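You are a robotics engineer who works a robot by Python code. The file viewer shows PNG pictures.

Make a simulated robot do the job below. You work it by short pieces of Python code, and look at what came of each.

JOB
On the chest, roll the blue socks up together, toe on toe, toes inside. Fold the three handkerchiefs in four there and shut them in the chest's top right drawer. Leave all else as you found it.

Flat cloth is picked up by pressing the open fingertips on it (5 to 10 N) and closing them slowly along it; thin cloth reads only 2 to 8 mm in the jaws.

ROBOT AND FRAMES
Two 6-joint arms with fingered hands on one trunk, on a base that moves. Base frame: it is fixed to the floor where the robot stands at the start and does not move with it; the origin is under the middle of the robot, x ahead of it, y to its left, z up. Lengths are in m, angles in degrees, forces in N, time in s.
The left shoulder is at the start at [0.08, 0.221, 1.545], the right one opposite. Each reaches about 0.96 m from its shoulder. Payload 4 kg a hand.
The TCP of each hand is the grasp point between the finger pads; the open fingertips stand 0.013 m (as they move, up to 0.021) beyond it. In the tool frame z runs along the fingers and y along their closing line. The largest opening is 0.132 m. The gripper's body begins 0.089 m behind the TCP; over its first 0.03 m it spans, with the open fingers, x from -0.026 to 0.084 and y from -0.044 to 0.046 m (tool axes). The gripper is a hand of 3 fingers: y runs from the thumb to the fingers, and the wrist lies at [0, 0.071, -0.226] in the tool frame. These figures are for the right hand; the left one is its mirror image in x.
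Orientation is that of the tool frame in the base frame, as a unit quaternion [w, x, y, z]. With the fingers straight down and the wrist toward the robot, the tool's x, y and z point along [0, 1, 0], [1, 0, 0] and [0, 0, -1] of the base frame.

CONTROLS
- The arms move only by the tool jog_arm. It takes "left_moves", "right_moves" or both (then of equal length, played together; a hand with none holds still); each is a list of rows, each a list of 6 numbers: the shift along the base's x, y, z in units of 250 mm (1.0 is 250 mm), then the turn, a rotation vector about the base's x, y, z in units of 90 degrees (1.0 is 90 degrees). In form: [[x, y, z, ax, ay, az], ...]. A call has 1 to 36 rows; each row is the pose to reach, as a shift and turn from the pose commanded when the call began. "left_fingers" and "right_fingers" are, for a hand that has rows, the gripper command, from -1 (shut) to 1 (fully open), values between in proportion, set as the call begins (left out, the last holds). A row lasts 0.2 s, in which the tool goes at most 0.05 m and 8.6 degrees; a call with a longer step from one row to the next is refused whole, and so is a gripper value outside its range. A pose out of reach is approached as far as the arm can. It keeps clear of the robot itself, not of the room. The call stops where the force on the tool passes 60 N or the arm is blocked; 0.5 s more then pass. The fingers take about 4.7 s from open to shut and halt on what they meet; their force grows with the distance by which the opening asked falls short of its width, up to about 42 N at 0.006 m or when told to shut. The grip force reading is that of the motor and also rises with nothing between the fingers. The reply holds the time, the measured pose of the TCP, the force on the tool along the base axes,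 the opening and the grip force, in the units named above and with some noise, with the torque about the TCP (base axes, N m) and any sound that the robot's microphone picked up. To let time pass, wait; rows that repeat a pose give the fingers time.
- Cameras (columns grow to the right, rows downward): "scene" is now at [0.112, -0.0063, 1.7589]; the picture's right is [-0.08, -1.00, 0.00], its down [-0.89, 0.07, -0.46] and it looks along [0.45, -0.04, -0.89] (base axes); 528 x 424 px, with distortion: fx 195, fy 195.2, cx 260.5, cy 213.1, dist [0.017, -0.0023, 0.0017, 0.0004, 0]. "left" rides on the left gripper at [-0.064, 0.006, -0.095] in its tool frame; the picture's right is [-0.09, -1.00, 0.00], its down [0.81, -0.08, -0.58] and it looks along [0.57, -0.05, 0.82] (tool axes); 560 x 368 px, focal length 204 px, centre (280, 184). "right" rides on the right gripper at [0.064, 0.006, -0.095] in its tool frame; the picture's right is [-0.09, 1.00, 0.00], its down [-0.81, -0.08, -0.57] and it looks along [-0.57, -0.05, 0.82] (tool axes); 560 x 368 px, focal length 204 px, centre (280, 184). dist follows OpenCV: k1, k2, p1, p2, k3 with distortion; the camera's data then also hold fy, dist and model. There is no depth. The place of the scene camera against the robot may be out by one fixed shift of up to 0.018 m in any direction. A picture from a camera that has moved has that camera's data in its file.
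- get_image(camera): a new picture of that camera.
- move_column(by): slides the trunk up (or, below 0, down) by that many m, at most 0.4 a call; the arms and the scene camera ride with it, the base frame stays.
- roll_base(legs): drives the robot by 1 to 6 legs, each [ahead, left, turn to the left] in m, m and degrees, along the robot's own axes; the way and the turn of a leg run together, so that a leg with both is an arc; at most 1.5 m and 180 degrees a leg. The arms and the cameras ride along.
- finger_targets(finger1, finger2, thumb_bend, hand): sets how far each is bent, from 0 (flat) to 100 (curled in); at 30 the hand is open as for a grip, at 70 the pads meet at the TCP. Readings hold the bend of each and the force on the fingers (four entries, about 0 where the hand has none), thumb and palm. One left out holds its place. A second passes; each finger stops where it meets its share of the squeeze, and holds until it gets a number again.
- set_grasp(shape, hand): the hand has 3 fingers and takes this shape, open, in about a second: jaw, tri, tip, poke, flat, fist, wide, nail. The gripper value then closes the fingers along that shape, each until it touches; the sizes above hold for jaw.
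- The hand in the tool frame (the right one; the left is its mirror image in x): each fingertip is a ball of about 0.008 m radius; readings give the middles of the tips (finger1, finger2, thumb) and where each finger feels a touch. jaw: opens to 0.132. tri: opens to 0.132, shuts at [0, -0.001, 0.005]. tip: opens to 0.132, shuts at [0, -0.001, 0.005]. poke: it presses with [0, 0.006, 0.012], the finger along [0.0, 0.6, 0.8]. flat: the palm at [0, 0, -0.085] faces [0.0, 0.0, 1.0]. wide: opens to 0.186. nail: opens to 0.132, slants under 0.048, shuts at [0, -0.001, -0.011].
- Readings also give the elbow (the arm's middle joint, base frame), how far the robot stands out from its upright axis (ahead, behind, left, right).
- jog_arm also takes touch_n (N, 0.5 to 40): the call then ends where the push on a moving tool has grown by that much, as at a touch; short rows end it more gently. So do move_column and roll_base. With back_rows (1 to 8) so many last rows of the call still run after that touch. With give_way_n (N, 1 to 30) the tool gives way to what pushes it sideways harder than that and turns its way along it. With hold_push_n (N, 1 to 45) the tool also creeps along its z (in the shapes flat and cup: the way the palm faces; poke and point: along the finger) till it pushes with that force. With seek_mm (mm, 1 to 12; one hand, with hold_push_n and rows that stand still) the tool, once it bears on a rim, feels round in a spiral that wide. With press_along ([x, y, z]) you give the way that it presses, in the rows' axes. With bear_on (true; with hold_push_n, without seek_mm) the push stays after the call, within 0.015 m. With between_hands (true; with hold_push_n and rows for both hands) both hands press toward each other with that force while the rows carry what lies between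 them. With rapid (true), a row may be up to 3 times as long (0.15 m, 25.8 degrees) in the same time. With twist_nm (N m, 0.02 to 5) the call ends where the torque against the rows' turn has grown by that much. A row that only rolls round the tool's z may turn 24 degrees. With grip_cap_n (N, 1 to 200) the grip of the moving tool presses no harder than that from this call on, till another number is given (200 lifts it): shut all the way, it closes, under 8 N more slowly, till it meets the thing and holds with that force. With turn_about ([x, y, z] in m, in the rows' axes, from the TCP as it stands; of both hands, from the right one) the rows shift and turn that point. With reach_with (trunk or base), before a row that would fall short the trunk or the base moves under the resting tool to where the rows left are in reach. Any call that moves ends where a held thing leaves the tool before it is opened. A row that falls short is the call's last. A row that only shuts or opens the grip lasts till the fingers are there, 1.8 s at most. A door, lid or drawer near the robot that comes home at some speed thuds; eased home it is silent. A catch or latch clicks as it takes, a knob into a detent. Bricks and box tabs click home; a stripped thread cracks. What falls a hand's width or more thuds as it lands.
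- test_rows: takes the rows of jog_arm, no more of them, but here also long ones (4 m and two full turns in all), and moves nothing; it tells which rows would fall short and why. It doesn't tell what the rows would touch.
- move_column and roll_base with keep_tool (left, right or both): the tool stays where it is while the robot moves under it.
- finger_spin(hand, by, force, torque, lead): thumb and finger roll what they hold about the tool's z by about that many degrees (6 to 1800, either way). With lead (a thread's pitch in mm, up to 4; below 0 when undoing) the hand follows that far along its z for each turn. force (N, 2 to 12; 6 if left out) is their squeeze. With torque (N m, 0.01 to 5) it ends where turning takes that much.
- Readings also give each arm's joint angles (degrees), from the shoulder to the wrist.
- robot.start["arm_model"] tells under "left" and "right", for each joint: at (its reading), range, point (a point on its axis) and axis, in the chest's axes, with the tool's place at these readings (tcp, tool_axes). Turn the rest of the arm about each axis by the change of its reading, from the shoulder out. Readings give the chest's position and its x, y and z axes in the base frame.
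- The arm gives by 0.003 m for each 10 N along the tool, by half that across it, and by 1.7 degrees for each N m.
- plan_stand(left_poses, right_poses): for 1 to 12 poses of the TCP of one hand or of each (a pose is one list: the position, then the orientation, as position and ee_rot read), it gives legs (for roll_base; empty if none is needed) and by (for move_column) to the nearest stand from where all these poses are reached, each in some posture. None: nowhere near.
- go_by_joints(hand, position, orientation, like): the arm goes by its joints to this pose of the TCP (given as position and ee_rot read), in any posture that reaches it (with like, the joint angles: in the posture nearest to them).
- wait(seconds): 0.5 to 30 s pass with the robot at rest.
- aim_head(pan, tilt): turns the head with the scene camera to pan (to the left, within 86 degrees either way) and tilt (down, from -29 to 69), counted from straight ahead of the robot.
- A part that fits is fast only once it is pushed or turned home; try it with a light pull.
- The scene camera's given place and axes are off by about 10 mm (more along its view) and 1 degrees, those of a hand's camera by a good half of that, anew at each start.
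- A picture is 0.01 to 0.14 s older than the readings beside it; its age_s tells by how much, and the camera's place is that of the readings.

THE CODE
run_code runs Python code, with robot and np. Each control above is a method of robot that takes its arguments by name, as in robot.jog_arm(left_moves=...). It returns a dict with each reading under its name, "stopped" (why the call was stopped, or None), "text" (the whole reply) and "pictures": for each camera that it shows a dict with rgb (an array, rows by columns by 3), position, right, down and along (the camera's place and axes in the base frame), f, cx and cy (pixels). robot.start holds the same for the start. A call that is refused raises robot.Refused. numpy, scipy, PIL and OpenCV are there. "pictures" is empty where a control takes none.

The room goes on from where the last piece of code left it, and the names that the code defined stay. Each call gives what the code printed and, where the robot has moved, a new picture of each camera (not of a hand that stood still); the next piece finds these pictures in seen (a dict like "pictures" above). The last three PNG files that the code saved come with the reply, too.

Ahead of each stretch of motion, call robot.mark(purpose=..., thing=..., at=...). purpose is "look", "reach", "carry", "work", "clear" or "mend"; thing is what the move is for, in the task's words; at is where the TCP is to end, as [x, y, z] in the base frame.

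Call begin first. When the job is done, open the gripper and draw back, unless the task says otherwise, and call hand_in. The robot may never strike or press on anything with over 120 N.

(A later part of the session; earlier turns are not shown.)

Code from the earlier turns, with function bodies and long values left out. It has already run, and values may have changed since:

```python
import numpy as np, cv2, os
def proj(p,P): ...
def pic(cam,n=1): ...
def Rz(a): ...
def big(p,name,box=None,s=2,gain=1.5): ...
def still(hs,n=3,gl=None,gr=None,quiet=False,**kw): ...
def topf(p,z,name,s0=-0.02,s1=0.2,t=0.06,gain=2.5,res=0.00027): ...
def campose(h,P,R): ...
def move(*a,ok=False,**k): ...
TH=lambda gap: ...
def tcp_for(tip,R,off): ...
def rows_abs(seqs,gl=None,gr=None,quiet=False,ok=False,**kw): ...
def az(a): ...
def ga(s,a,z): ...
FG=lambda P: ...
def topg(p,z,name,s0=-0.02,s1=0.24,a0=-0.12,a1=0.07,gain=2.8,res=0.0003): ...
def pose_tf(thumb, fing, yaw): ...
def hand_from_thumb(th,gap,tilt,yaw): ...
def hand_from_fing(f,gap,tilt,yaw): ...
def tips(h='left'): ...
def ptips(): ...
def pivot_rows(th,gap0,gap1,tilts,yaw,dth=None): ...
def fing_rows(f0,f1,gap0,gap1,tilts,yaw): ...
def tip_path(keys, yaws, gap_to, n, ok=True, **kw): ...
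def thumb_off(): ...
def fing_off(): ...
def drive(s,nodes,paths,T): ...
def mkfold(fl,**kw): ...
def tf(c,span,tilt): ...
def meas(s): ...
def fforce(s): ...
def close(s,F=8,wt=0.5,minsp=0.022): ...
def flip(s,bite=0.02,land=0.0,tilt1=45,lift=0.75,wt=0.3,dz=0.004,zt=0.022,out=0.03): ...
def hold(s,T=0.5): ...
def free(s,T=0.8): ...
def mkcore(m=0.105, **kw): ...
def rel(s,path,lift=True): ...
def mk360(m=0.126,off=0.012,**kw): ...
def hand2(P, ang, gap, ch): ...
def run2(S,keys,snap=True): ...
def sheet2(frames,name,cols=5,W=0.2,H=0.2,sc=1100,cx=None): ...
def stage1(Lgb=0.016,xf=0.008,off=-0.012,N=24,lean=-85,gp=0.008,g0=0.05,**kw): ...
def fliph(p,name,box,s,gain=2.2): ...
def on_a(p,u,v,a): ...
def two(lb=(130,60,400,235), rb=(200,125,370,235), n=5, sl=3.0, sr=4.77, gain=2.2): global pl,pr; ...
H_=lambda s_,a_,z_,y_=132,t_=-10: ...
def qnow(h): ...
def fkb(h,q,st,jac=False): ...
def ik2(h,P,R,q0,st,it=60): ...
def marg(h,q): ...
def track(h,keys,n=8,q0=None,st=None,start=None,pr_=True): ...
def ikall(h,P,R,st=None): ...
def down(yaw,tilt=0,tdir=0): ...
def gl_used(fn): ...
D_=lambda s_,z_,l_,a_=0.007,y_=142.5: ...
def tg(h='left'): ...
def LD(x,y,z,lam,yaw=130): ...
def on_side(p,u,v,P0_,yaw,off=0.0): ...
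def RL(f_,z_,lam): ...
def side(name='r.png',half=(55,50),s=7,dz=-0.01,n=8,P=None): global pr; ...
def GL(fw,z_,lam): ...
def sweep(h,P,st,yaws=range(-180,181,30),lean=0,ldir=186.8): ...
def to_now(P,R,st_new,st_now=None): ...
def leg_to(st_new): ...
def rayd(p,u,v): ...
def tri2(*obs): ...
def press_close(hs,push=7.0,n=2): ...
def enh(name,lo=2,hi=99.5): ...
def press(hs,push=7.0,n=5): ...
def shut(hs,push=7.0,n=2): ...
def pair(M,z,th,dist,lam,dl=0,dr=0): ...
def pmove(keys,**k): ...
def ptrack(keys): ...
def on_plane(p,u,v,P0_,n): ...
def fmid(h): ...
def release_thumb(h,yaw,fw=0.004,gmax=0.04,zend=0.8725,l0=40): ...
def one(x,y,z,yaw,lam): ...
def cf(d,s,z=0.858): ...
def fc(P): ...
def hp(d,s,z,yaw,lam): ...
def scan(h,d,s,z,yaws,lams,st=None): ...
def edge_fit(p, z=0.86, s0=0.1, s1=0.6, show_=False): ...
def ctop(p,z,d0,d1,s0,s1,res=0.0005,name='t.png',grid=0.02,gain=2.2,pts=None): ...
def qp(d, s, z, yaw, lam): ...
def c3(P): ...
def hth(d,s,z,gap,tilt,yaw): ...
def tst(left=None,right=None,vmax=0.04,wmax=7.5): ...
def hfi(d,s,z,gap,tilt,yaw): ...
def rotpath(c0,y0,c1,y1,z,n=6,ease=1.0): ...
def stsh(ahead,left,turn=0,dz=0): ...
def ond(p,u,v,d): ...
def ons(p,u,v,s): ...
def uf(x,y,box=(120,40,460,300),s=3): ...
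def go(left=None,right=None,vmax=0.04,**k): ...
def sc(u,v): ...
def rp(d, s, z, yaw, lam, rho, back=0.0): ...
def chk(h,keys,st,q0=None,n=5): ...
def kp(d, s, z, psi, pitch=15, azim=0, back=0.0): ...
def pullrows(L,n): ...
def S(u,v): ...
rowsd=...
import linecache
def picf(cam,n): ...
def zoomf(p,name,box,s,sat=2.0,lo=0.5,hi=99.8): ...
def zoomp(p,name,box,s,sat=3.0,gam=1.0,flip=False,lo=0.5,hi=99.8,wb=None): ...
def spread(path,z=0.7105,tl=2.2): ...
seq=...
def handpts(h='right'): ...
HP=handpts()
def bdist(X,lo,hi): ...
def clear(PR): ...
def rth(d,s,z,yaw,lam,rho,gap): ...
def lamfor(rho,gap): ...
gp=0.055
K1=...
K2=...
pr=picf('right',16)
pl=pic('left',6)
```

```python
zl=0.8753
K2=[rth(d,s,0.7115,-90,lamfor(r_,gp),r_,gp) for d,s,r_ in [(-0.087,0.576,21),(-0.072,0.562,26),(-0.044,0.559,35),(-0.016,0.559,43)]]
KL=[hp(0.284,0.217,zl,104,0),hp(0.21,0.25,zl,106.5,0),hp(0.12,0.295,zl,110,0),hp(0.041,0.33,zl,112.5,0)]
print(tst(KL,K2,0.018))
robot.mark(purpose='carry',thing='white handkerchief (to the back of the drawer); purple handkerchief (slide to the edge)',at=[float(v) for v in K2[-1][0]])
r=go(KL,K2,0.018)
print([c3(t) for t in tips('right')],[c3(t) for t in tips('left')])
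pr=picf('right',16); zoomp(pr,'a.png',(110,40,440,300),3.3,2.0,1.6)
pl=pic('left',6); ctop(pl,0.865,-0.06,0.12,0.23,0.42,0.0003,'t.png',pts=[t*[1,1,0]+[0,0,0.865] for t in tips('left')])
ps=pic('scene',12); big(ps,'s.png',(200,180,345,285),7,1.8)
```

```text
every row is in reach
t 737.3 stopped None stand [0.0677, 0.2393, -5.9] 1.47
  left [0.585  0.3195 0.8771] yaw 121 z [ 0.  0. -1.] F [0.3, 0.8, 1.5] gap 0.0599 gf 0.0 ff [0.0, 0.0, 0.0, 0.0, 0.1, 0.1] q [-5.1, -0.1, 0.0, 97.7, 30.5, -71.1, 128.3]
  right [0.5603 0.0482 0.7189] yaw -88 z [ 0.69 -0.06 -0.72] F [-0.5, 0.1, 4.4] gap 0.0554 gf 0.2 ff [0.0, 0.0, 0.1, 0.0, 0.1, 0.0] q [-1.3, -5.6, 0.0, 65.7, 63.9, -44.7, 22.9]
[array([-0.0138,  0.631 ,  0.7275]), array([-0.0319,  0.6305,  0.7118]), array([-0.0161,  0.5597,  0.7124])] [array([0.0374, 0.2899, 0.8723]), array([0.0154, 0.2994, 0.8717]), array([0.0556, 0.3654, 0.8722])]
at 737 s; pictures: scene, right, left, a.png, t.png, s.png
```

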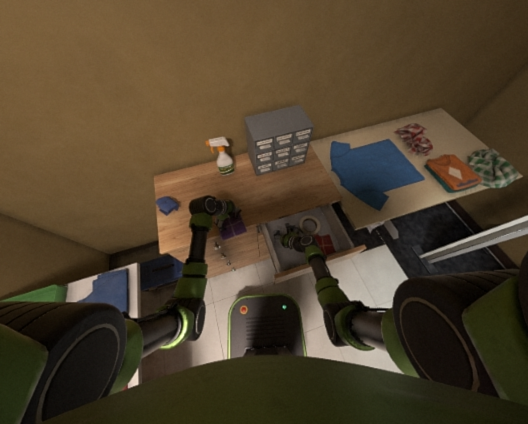

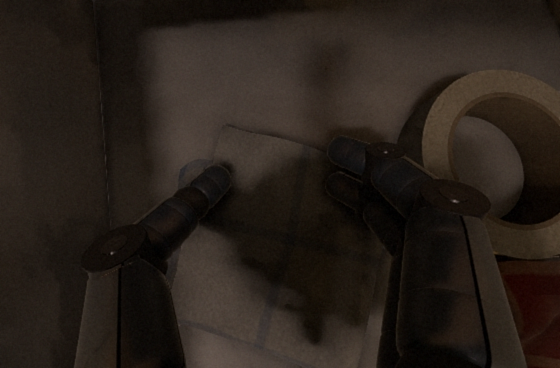

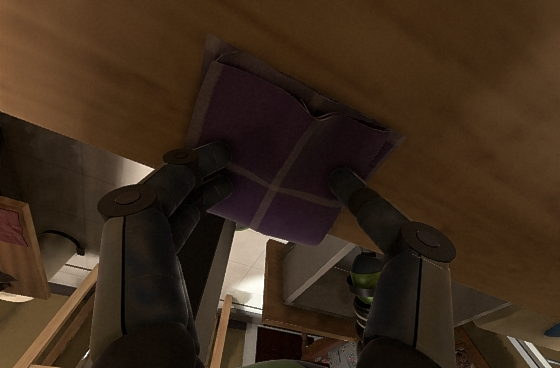

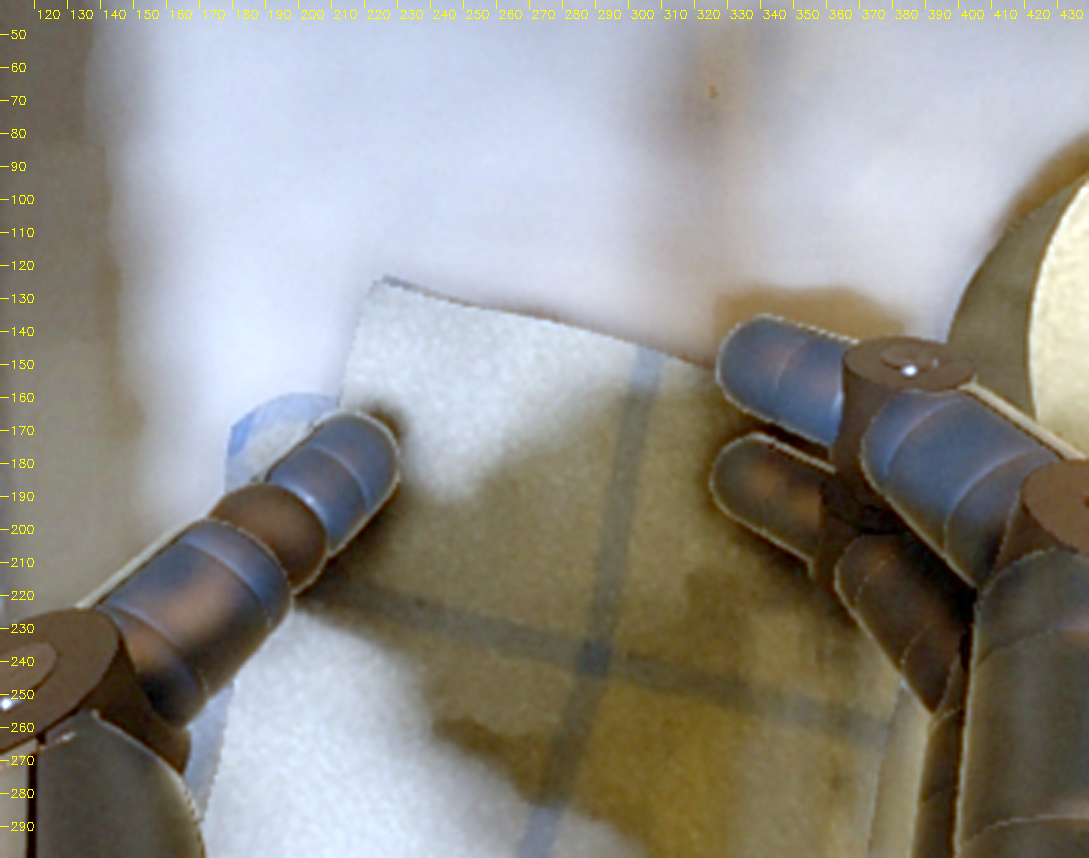

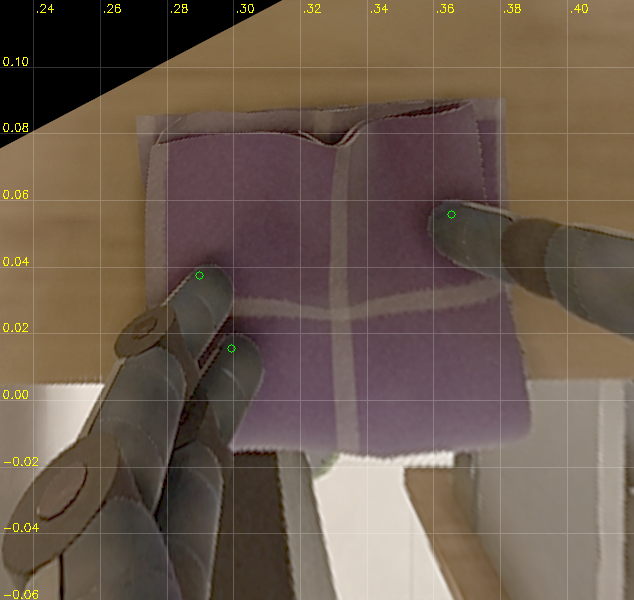

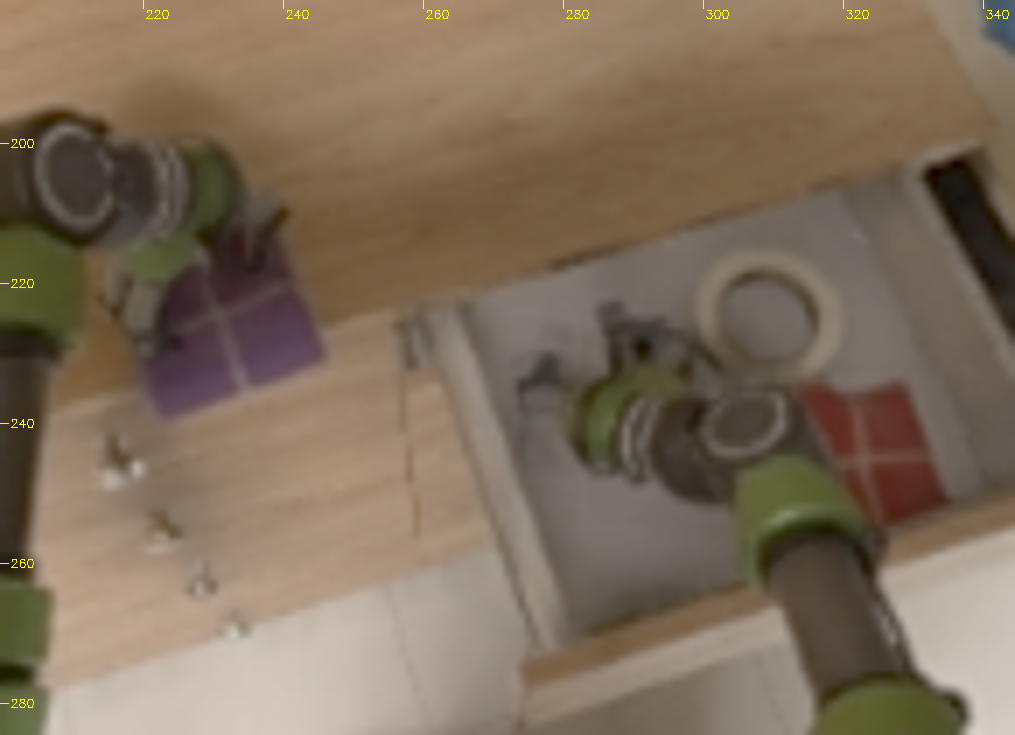

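```python
pr=picf('right',24); wd10=pr
ctop(pr,0.706,-0.14,0.08,0.48,0.76,0.0003,'t.png',gain=3.0,pts=[t*[1,1,0]+[0,0,0.706] for t in tips('right')]); enh('t.png',0.5,99.5)
zoomp(pr,'a.png',(130,100,440,368),3.3,2.0,2.2)
```

```text
at 737 s; pictures: t.png, a.png
```

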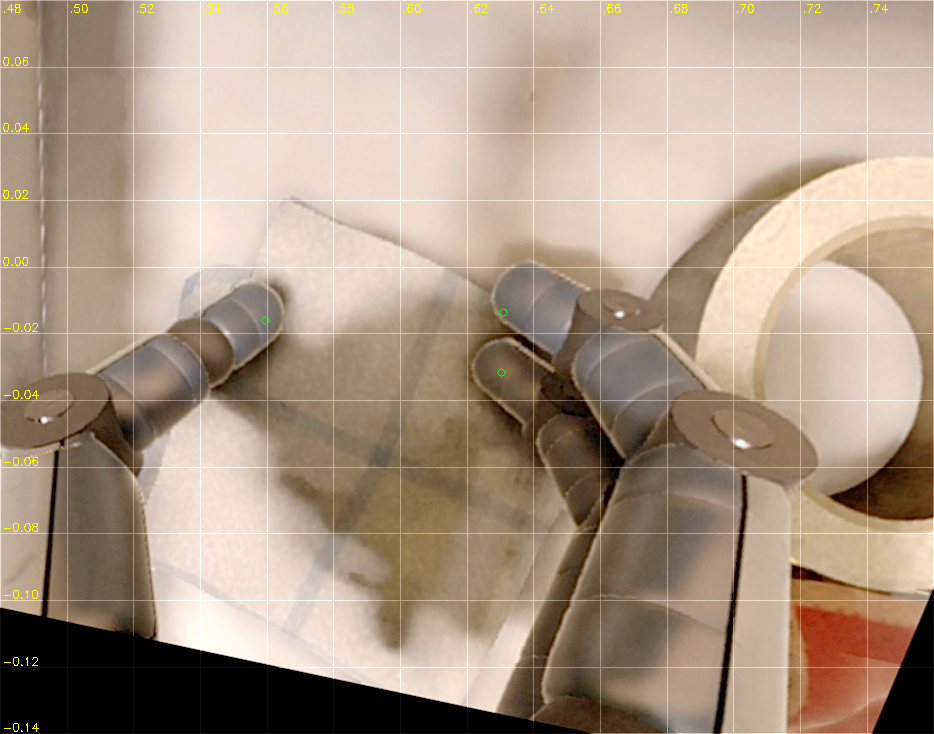

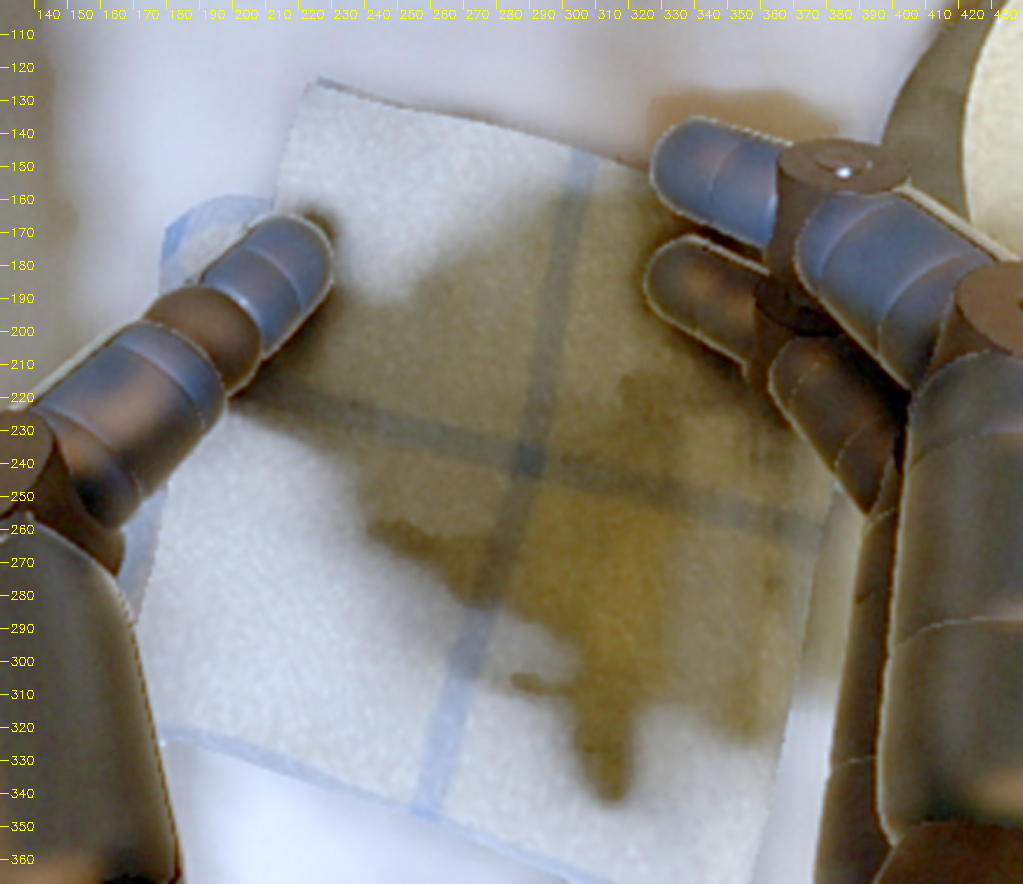

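```python
K3=[rth(d,s,z,y,lamfor(r_,gp)+1.6,r_,gp) for d,s,z,y,r_ in [(-0.016,0.557,0.7113,-90,43),(-0.017,0.552,0.7113,-86,44),(-0.018,0.550,0.7113,-78,45),(-0.018,0.551,0.7113,-68,47)]]
for k in K3: print(c3(k[0]),clear(k),[c3(k[0]+k[1]@np.array(t)) for t in ([-0.012,gp/2+0.008,0.005],)])
assert min(min(clear(k).values()) for k in K3)>0.006
r=go(None,K3,0.008,wmax=4)
print([c3(t) for t in tips('right')])
pr=picf('right',24); wd11=pr
ctop(pr,0.706,-0.14,0.08,0.48,0.76,0.0003,'t.png',gain=3.0,pts=[t*[1,1,0]+[0,0,0.706] for t in tips('right')]); enh('t.png',0.5,99.5)
```

```text
[-0.0222  0.5921  0.718 ] {'slab': np.float64(0.019), 'front': np.float64(0.021), 'lw': np.float64(0.026), 'rw': np.float64(0.163)} [array([-0.0307,  0.628 ,  0.7095])]
[-0.021   0.5874  0.718 ] {'slab': np.float64(0.022), 'front': np.float64(0.02), 'lw': np.float64(0.028), 'rw': np.float64(0.156)} [array([-0.027 ,  0.6238,  0.7095])]
[-0.0173  0.5856  0.718 ] {'slab': np.float64(0.02), 'front': np.float64(0.026), 'lw': np.float64(0.034), 'rw': np.float64(0.136)} [array([-0.0182,  0.6225,  0.7096])]
[-0.0117  0.5861  0.7181] {'slab': np.float64(0.015), 'front': np.float64(0.033), 'lw': np.float64(0.043), 'rw': np.float64(0.111)} [array([-0.0061,  0.6225,  0.7096])]
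t 739.3 stopped None stand [0.0677, 0.2393, -5.9] 1.4701
  right [0.5703 0.0574 0.7184] yaw -66 z [ 0.7   0.23 -0.67] F [1.3, 0.0, 4.9] gap 0.0557 gf 0.1 ff [0.1, 0.0, 0.0, 0.1, 0.0, 0.1] q [7.4, 2.5, 0.0, 54.2, 62.1, -66.2, 0.6]
[array([0.0099, 0.6175, 0.7276]), array([-0.0061,  0.6228,  0.7091]), array([-0.0181,  0.5511,  0.7121])]
at 739 s; pictures: scene, right, t.png
```

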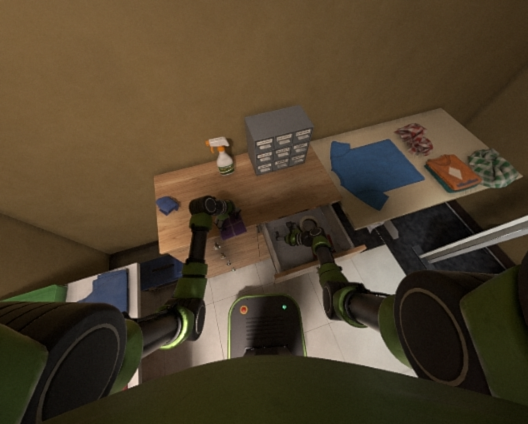

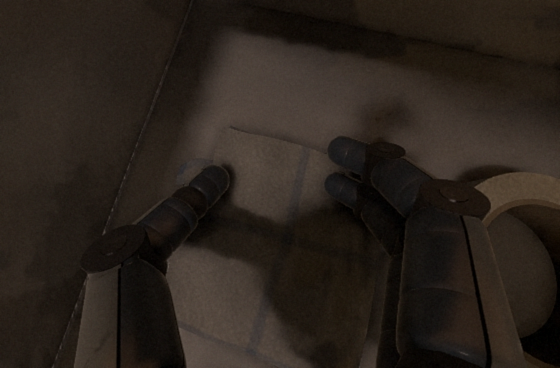

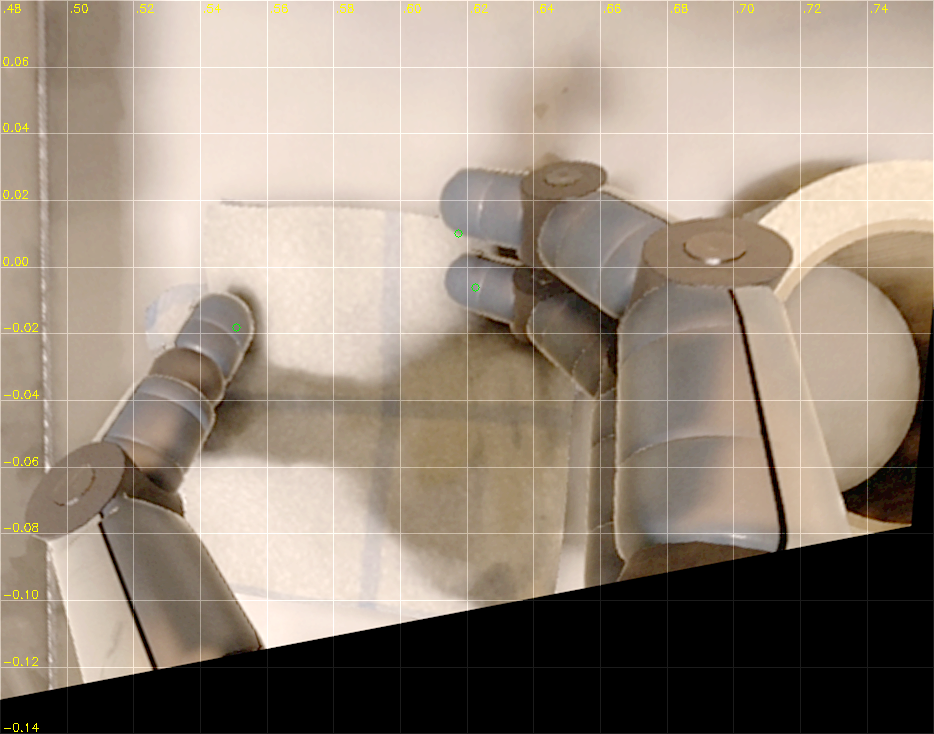

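```python
KR=[rth(-0.024,0.553,0.728,-68,lamfor(47,gp)+1.6,47,gp),rp(-0.06,0.595,0.775,-68,-12,42),rp(-0.095,0.60,0.835,-62,-20,30)]
KL=[hp(0.042,0.33,0.893,112.5,0),hp(0.048,0.305,0.935,112,0),hp(0.06,0.22,0.96,112,3)]
for k in KR: print(c3(k[0]),clear(k))
assert min(min(clear(k).values()) for k in KR)>0.01
robot.mark(purpose='reach',thing='purple handkerchief (folded)',at=[float(v) for v in kp(-0.009,0.331,0.864,180,20)[0]])
r=go(KL,KR,0.03,gr=0.04)
pr=picf('right',24); wd12=pr; pl=pic('left',6); ps=pic('scene',12)
ctop(pr,0.706,-0.23,0.08,0.48,0.85,0.0004,'t.png',gain=3.0); enh('t.png',0.5,99.5)
ctop(pl,0.865,-0.06,0.12,0.23,0.42,0.0003,'t2.png'); big(ps,'s.png',(200,180,345,285),7,1.8)
```

```text
[-0.0177  0.5881  0.7348] {'slab': np.float64(0.021), 'front': np.float64(0.037), 'lw': np.float64(0.045), 'rw': np.float64(0.117)}
[-0.0634  0.5953  0.7786] {'slab': np.float64(0.073), 'front': np.float64(0.036), 'lw': np.float64(0.061), 'rw': np.float64(0.166)}
[-0.0979  0.5996  0.8391] {'slab': np.float64(0.125), 'front': np.float64(0.061), 'lw': np.float64(0.093), 'rw': np.float64(0.209)}
t 742.1 stopped None stand [0.0677, 0.2393, -5.9] 1.47
  left [0.5878 0.4318 0.9602] yaw 120 z [ 0.03 -0.05 -1.  ] F [-0.3, -0.1, -0.3] gap 0.0596 gf 0.0 ff [0.0, 0.0, 0.0, 0.0, 0.0, 0.0] q [13.6, 0.7, 0.0, 110.3, 39.3, -90.9, 120.1]
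  right [0.4869 0.0324 0.8385] yaw -64 z [ 0.59  0.01 -0.81] F [0.6, 0.0, -0.1] gap 0.0398 gf 0.1 ff [0.1, 0.0, 0.0, 0.1, 0.0, 0.1] q [3.6, -18.1, 0.0, 104.6, 35.7, -82.0, 35.1]
at 742 s; pictures: scene, right, left, t.png, t2.png, s.png
```

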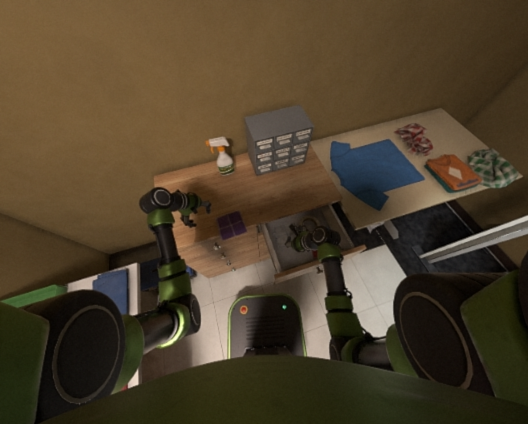

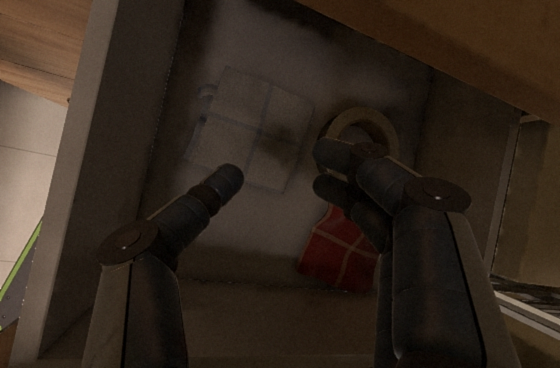

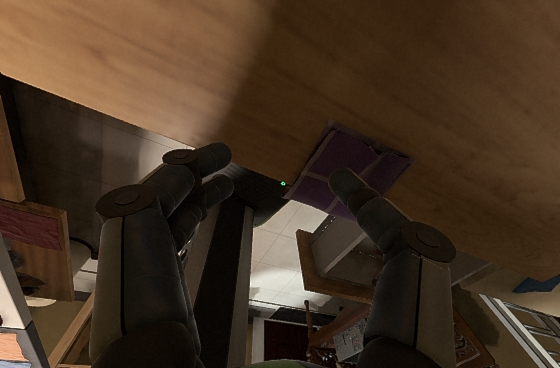

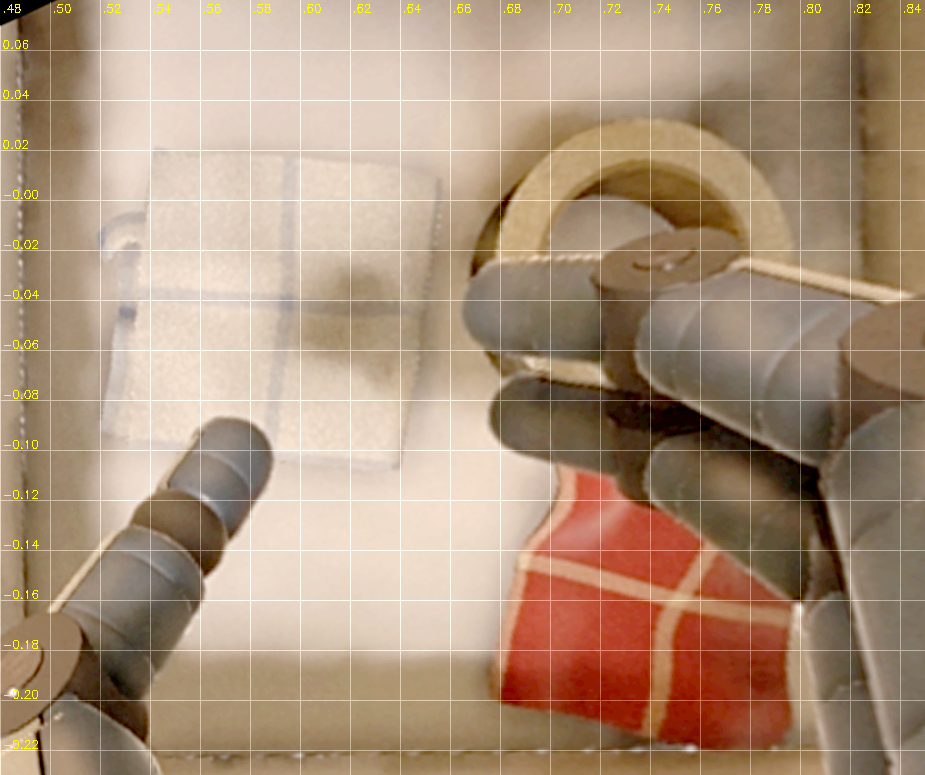

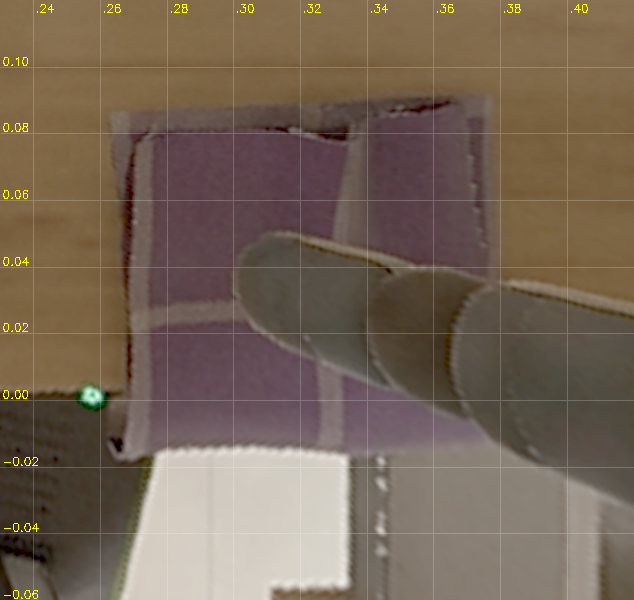

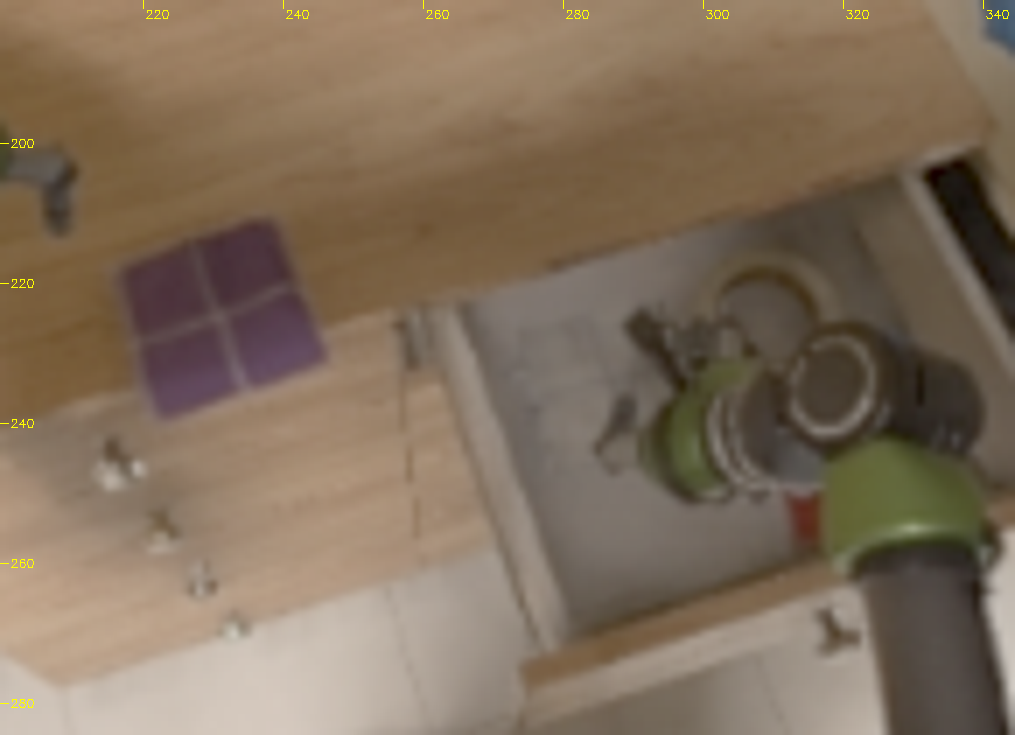

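```python
pr=picf('right',80); wd12=pr
zoomp(pr,'a.png',(175,55,265,175),9,3.0,1.6)
zoomp(wd11,'b.png',(160,110,270,230),8,3.0,1.6)
zoomp(wd10,'c.png',(160,110,270,230),8,3.0,1.6)
```

```text
at 742 s; pictures: a.png, b.png, c.png
```

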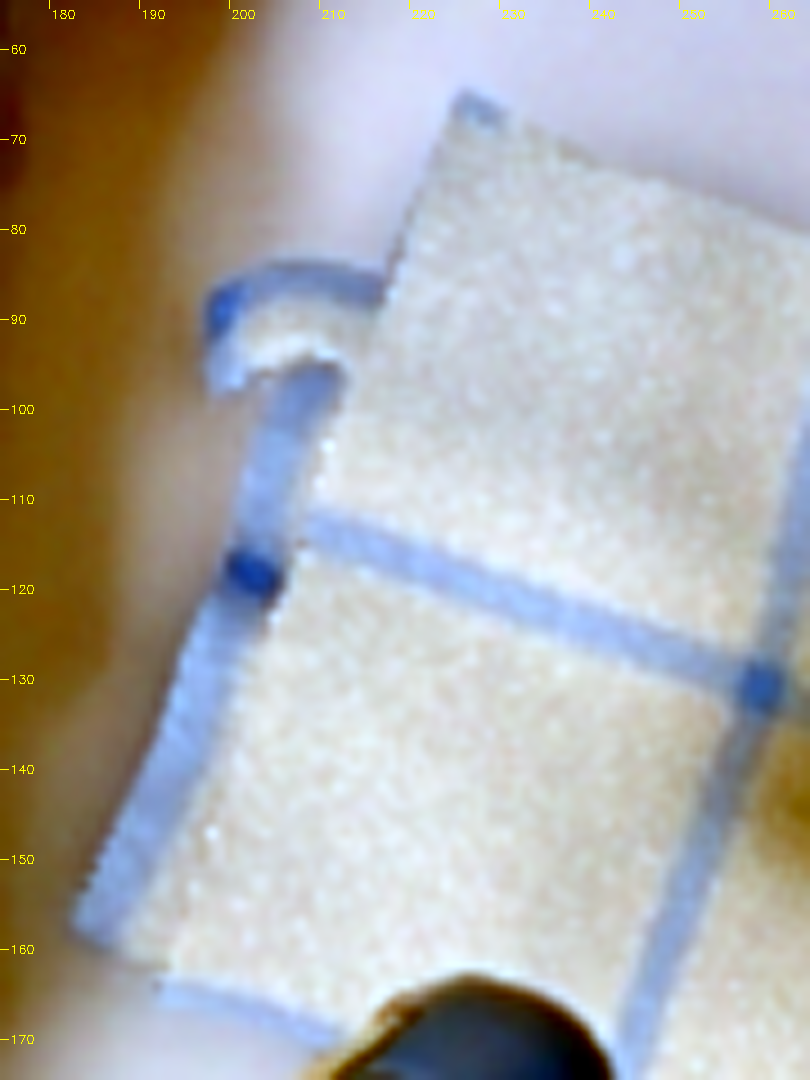

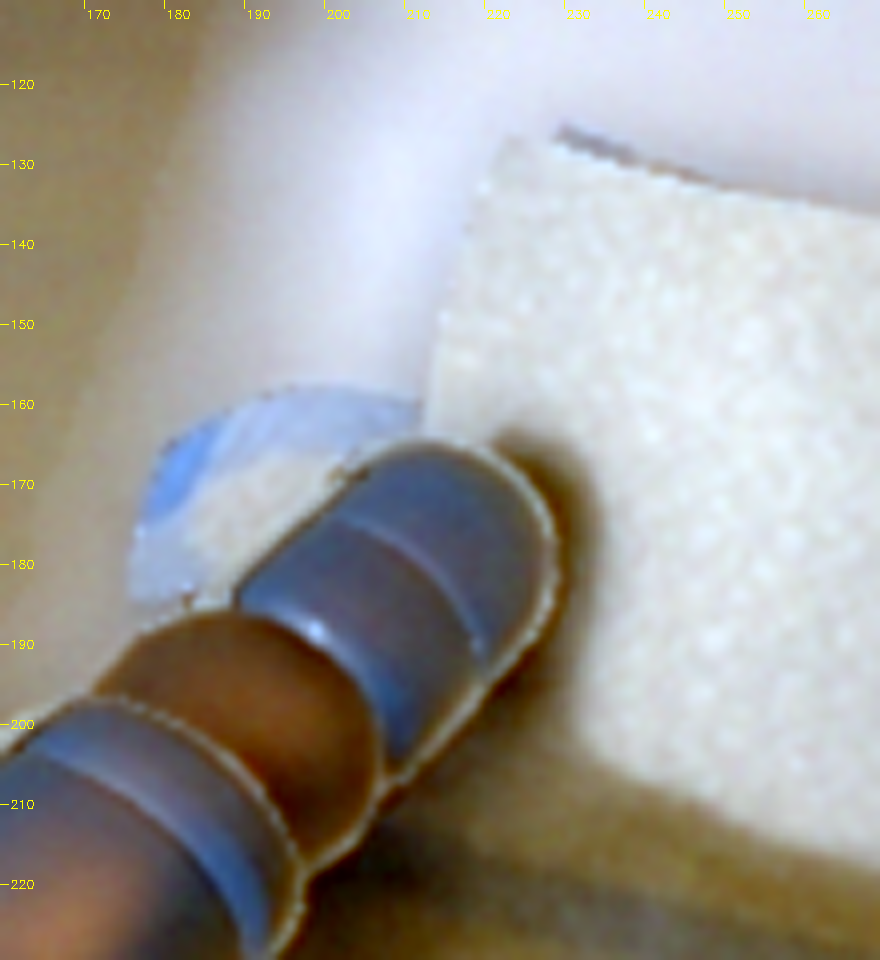

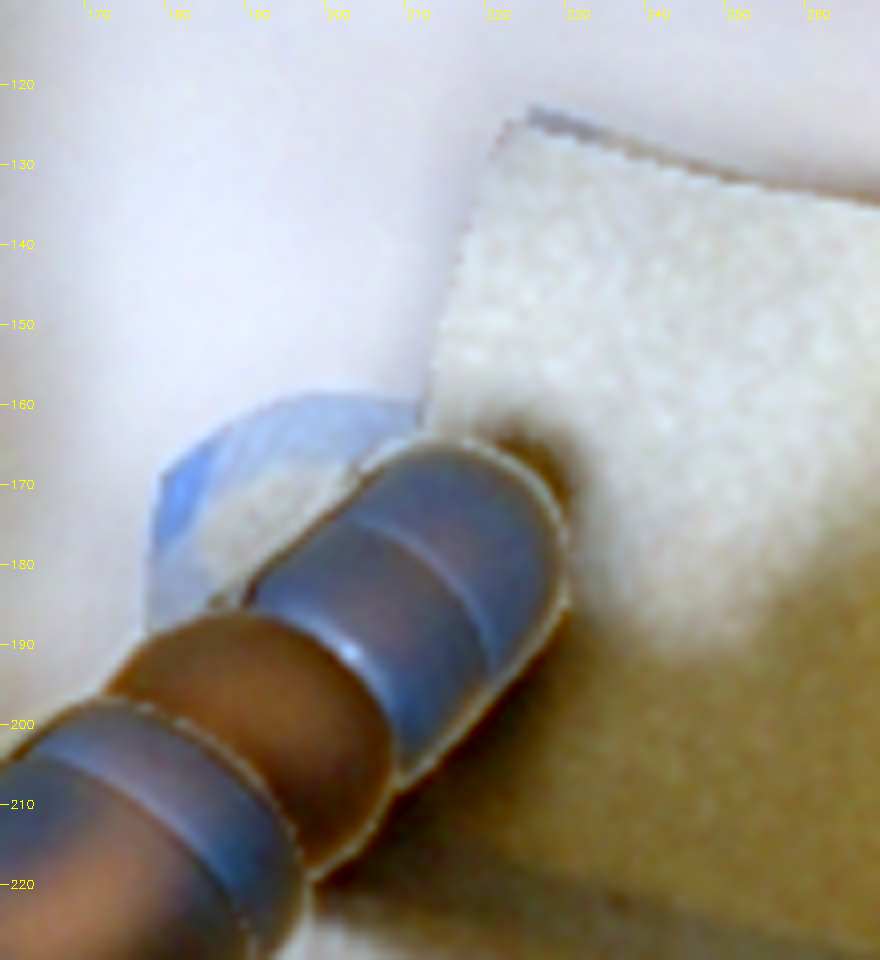

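```python
KR=[hp(-0.105,0.565,0.895,-40,-42),kp(-0.09,0.47,0.905,186,36,-6),kp(-0.075,0.385,0.888,181,28,0),kp(-0.054,0.332,0.872,180,22,1),kp(-0.036,0.329,0.866,180,20,1)]
for k in KR: print(c3(k[0]),clear(k),c3(k[0]+k[1]@np.array([0,-0.06,-0.035])))
r=go(None,KR,0.036)
pr=picf('right',8); zoomp(pr,'r.png',(150,20,420,290),3.6,1.5,2.0)
print([c3(t) for t in tips('right')],[proj(pr,t).round(1) for t in tips('right')])
```

```text
[-0.105  0.565  0.895] {'slab': np.float64(0.138), 'front': np.float64(0.098), 'lw': np.float64(0.118), 'rw': np.float64(0.316)} [-0.1571  0.5213  0.8809]
[-0.094   0.4696  0.9079] {'slab': np.float64(0.185), 'front': np.float64(0.091), 'lw': np.float64(0.114), 'rw': np.float64(0.357)} [-0.1577  0.4692  0.8802]
[-0.0794  0.385   0.8903] {'slab': np.float64(0.173), 'front': np.float64(0.078), 'lw': np.float64(0.107), 'rw': np.float64(0.424)} [-0.1385  0.386   0.8538]
[-0.0586  0.3321  0.8739] {'slab': np.float64(0.148), 'front': np.float64(0.101), 'lw': np.float64(0.134), 'rw': np.float64(0.468)} [-0.1136  0.333   0.8314]
[-0.0407  0.3291  0.8677] {'slab': np.float64(0.129), 'front': np.float64(0.104), 'lw': np.float64(0.133), 'rw': np.float64(0.468)} [-0.0941  0.33    0.8233]
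t 747.1 stopped None stand [0.0677, 0.2393, -5.9] 1.47
  right [0.5043 0.3081 0.8669] yaw 10 z [ 0.93  0.16 -0.34] F [1.6, 0.5, 1.2] gap 0.0398 gf 0.1 ff [0.1, 0.0, 0.0, 0.0, 0.0, 0.0] q [-60.1, -7.2, 0.0, 89.5, -23.9, -62.0, 52.2]
[array([-0.0271,  0.3168,  0.8905]), array([-0.0263,  0.3414,  0.8912]), array([-0.0467,  0.3297,  0.8389])] [array([[328.3, 153.4]]), array([[327.7, 189.6]]), array([[232.5, 181.3]])]
at 747 s; pictures: scene, right, r.png
```

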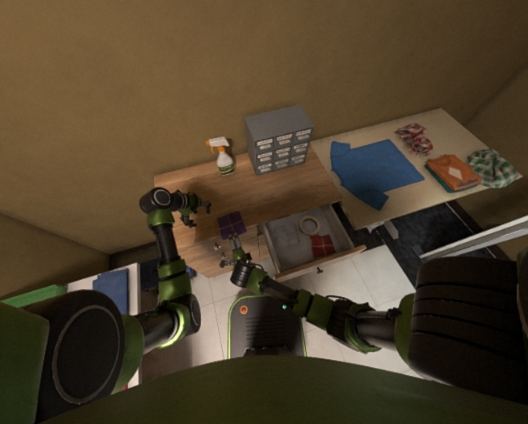

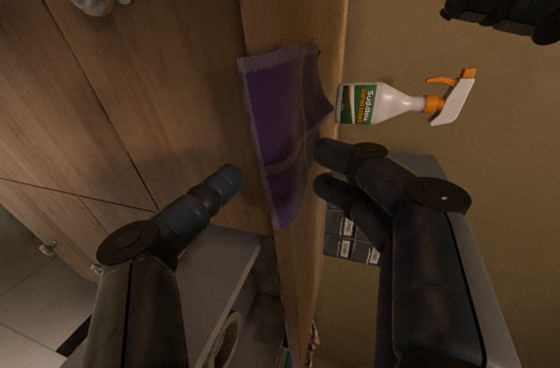

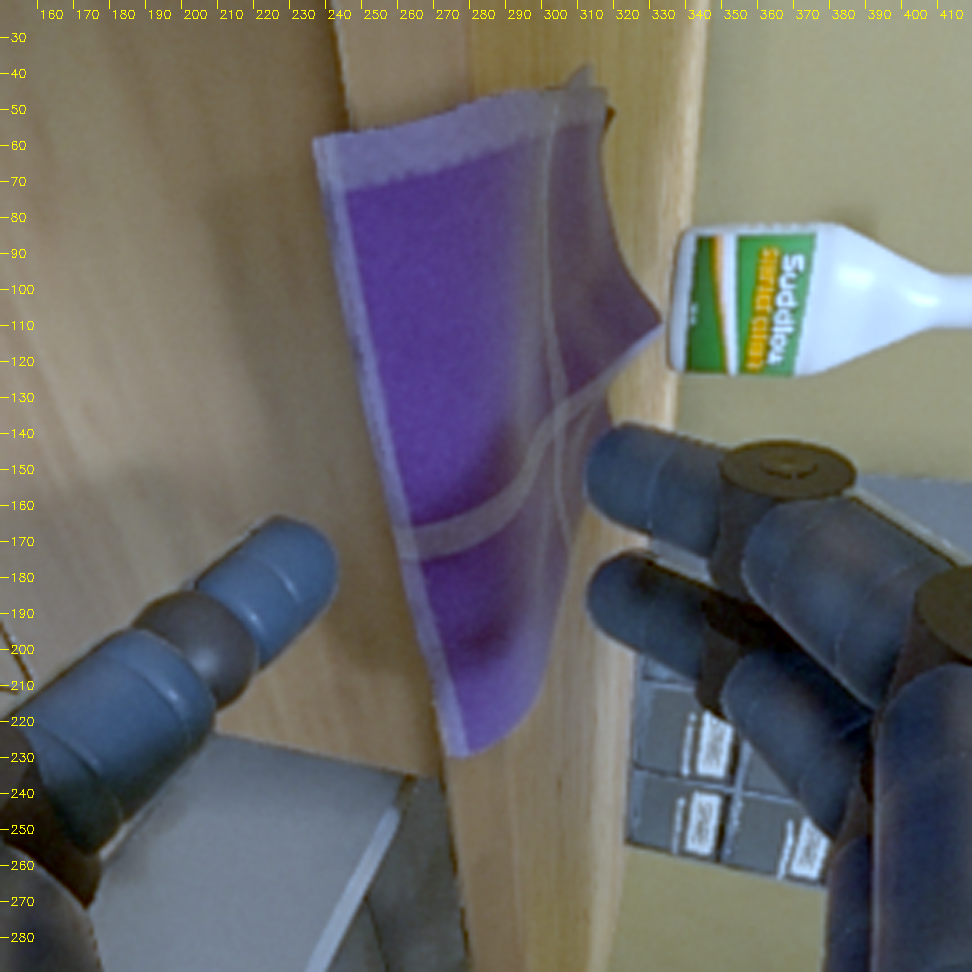

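```python
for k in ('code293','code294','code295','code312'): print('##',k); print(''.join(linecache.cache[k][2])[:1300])
print([ons(pr,261+4,171+2,s) for s in (0.324,0.329,0.334)])
print('left end',[ons(pr,237+4,58+2,s) for s in (0.264,0.268,0.272)],'right end',[ons(pr,275+4,229+2,s) for s in (0.38,0.385,0.39)])
print('crest',[ons(pr,297+4,148+2,s) for s in (0.329,)],'peak',ons(pr,333+4,109+2,0.333))
print('slab edges',ond(pr,280+4,30+2,0.0),ond(pr,243+4,30+2,0.0))
ps=pic('scene',10)
print(tri2((pr,261+4,171+2),(pl,*proj(pl,cf(-0.0145,0.329,0.865))[0])))
X,e=tri2((pr,261+4,171+2),(pl,*proj(pl,cf(-0.0145,0.329,0.865))[0])); print(c3(X))
```

```text
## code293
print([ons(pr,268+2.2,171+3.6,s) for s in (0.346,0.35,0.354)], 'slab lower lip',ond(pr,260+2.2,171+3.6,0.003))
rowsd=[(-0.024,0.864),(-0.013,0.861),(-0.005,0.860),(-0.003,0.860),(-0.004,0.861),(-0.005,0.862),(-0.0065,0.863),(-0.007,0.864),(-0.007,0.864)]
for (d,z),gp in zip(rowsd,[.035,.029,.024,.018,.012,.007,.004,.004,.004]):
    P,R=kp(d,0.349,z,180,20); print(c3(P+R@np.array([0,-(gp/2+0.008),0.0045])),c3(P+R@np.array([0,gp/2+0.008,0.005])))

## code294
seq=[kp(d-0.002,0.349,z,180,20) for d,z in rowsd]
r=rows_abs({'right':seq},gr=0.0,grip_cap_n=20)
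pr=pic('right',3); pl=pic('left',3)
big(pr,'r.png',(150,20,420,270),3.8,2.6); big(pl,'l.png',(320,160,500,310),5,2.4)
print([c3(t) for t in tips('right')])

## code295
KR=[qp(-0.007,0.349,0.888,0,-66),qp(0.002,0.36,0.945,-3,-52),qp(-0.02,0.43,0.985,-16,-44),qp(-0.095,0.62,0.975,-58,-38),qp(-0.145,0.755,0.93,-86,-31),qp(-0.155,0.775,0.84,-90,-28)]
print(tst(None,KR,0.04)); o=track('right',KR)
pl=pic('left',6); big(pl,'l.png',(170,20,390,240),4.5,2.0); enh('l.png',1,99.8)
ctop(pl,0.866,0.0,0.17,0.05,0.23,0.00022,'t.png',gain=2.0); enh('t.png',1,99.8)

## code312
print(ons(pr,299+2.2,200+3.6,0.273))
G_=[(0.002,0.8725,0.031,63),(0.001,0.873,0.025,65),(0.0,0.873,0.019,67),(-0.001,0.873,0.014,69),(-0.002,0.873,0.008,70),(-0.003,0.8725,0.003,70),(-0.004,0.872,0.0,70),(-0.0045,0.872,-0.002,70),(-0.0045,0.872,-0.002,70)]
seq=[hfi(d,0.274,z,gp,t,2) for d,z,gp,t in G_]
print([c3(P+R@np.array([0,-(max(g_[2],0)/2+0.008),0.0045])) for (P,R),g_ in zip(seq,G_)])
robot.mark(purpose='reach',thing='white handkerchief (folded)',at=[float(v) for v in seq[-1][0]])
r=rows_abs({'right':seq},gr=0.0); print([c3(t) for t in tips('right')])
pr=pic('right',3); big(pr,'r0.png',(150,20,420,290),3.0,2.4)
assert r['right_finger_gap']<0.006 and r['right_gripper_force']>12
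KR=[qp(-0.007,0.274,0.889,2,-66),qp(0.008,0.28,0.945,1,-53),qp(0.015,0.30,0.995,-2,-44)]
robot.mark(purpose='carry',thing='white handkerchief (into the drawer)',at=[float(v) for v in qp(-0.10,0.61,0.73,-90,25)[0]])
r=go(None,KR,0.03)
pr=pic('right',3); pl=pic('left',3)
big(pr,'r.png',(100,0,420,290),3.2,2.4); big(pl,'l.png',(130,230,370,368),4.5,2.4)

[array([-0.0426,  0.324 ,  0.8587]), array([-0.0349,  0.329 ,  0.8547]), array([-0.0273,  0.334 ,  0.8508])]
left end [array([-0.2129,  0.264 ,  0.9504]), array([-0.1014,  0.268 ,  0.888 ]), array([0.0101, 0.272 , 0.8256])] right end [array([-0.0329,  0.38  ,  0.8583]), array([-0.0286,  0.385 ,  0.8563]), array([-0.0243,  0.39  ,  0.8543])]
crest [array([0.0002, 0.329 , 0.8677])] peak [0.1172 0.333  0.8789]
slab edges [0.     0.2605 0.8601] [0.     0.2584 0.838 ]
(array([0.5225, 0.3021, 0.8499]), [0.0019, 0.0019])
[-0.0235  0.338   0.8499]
at 747 s; pictures: none, as the robot has not moved
```

```python
dz=[-0.0035,-0.004,-0.003,-0.0015,-0.0005,0,0,0,0]
seq=[kp(d-0.002,0.329,z+e,180,20,1) for (d,z),e in zip(rowsd,dz)]
r=rows_abs({'right':seq},gr=0.0,grip_cap_n=20)
pr=picf('right',6); zoomp(pr,'r.png',(150,20,420,290),3.6,1.5,2.0)
pl=pic('left',4); ctop(pl,0.865,-0.06,0.12,0.23,0.42,0.0003,'t2.png')
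print([c3(t) for t in tips('right')])
```

```text
t 749.5 stopped None stand [0.0677, 0.2393, -5.9] 1.4701
  right [0.5308 0.3119 0.8646] yaw 10 z [ 0.93  0.16 -0.34] F [-0.3, 0.1, 2.8] gap 0.0 gf 19.7 ff [0.1, 0.0, 0.0, 0.1, 0.0, 0.1] q [-56.9, -4.2, 0.0, 86.1, -22.8, -60.3, 49.1]
[array([-0.006 ,  0.3178,  0.8693]), array([-0.0051,  0.3416,  0.8708]), array([-0.0127,  0.3299,  0.8525])]
at 750 s; pictures: scene, right, r.png, t2.png
```

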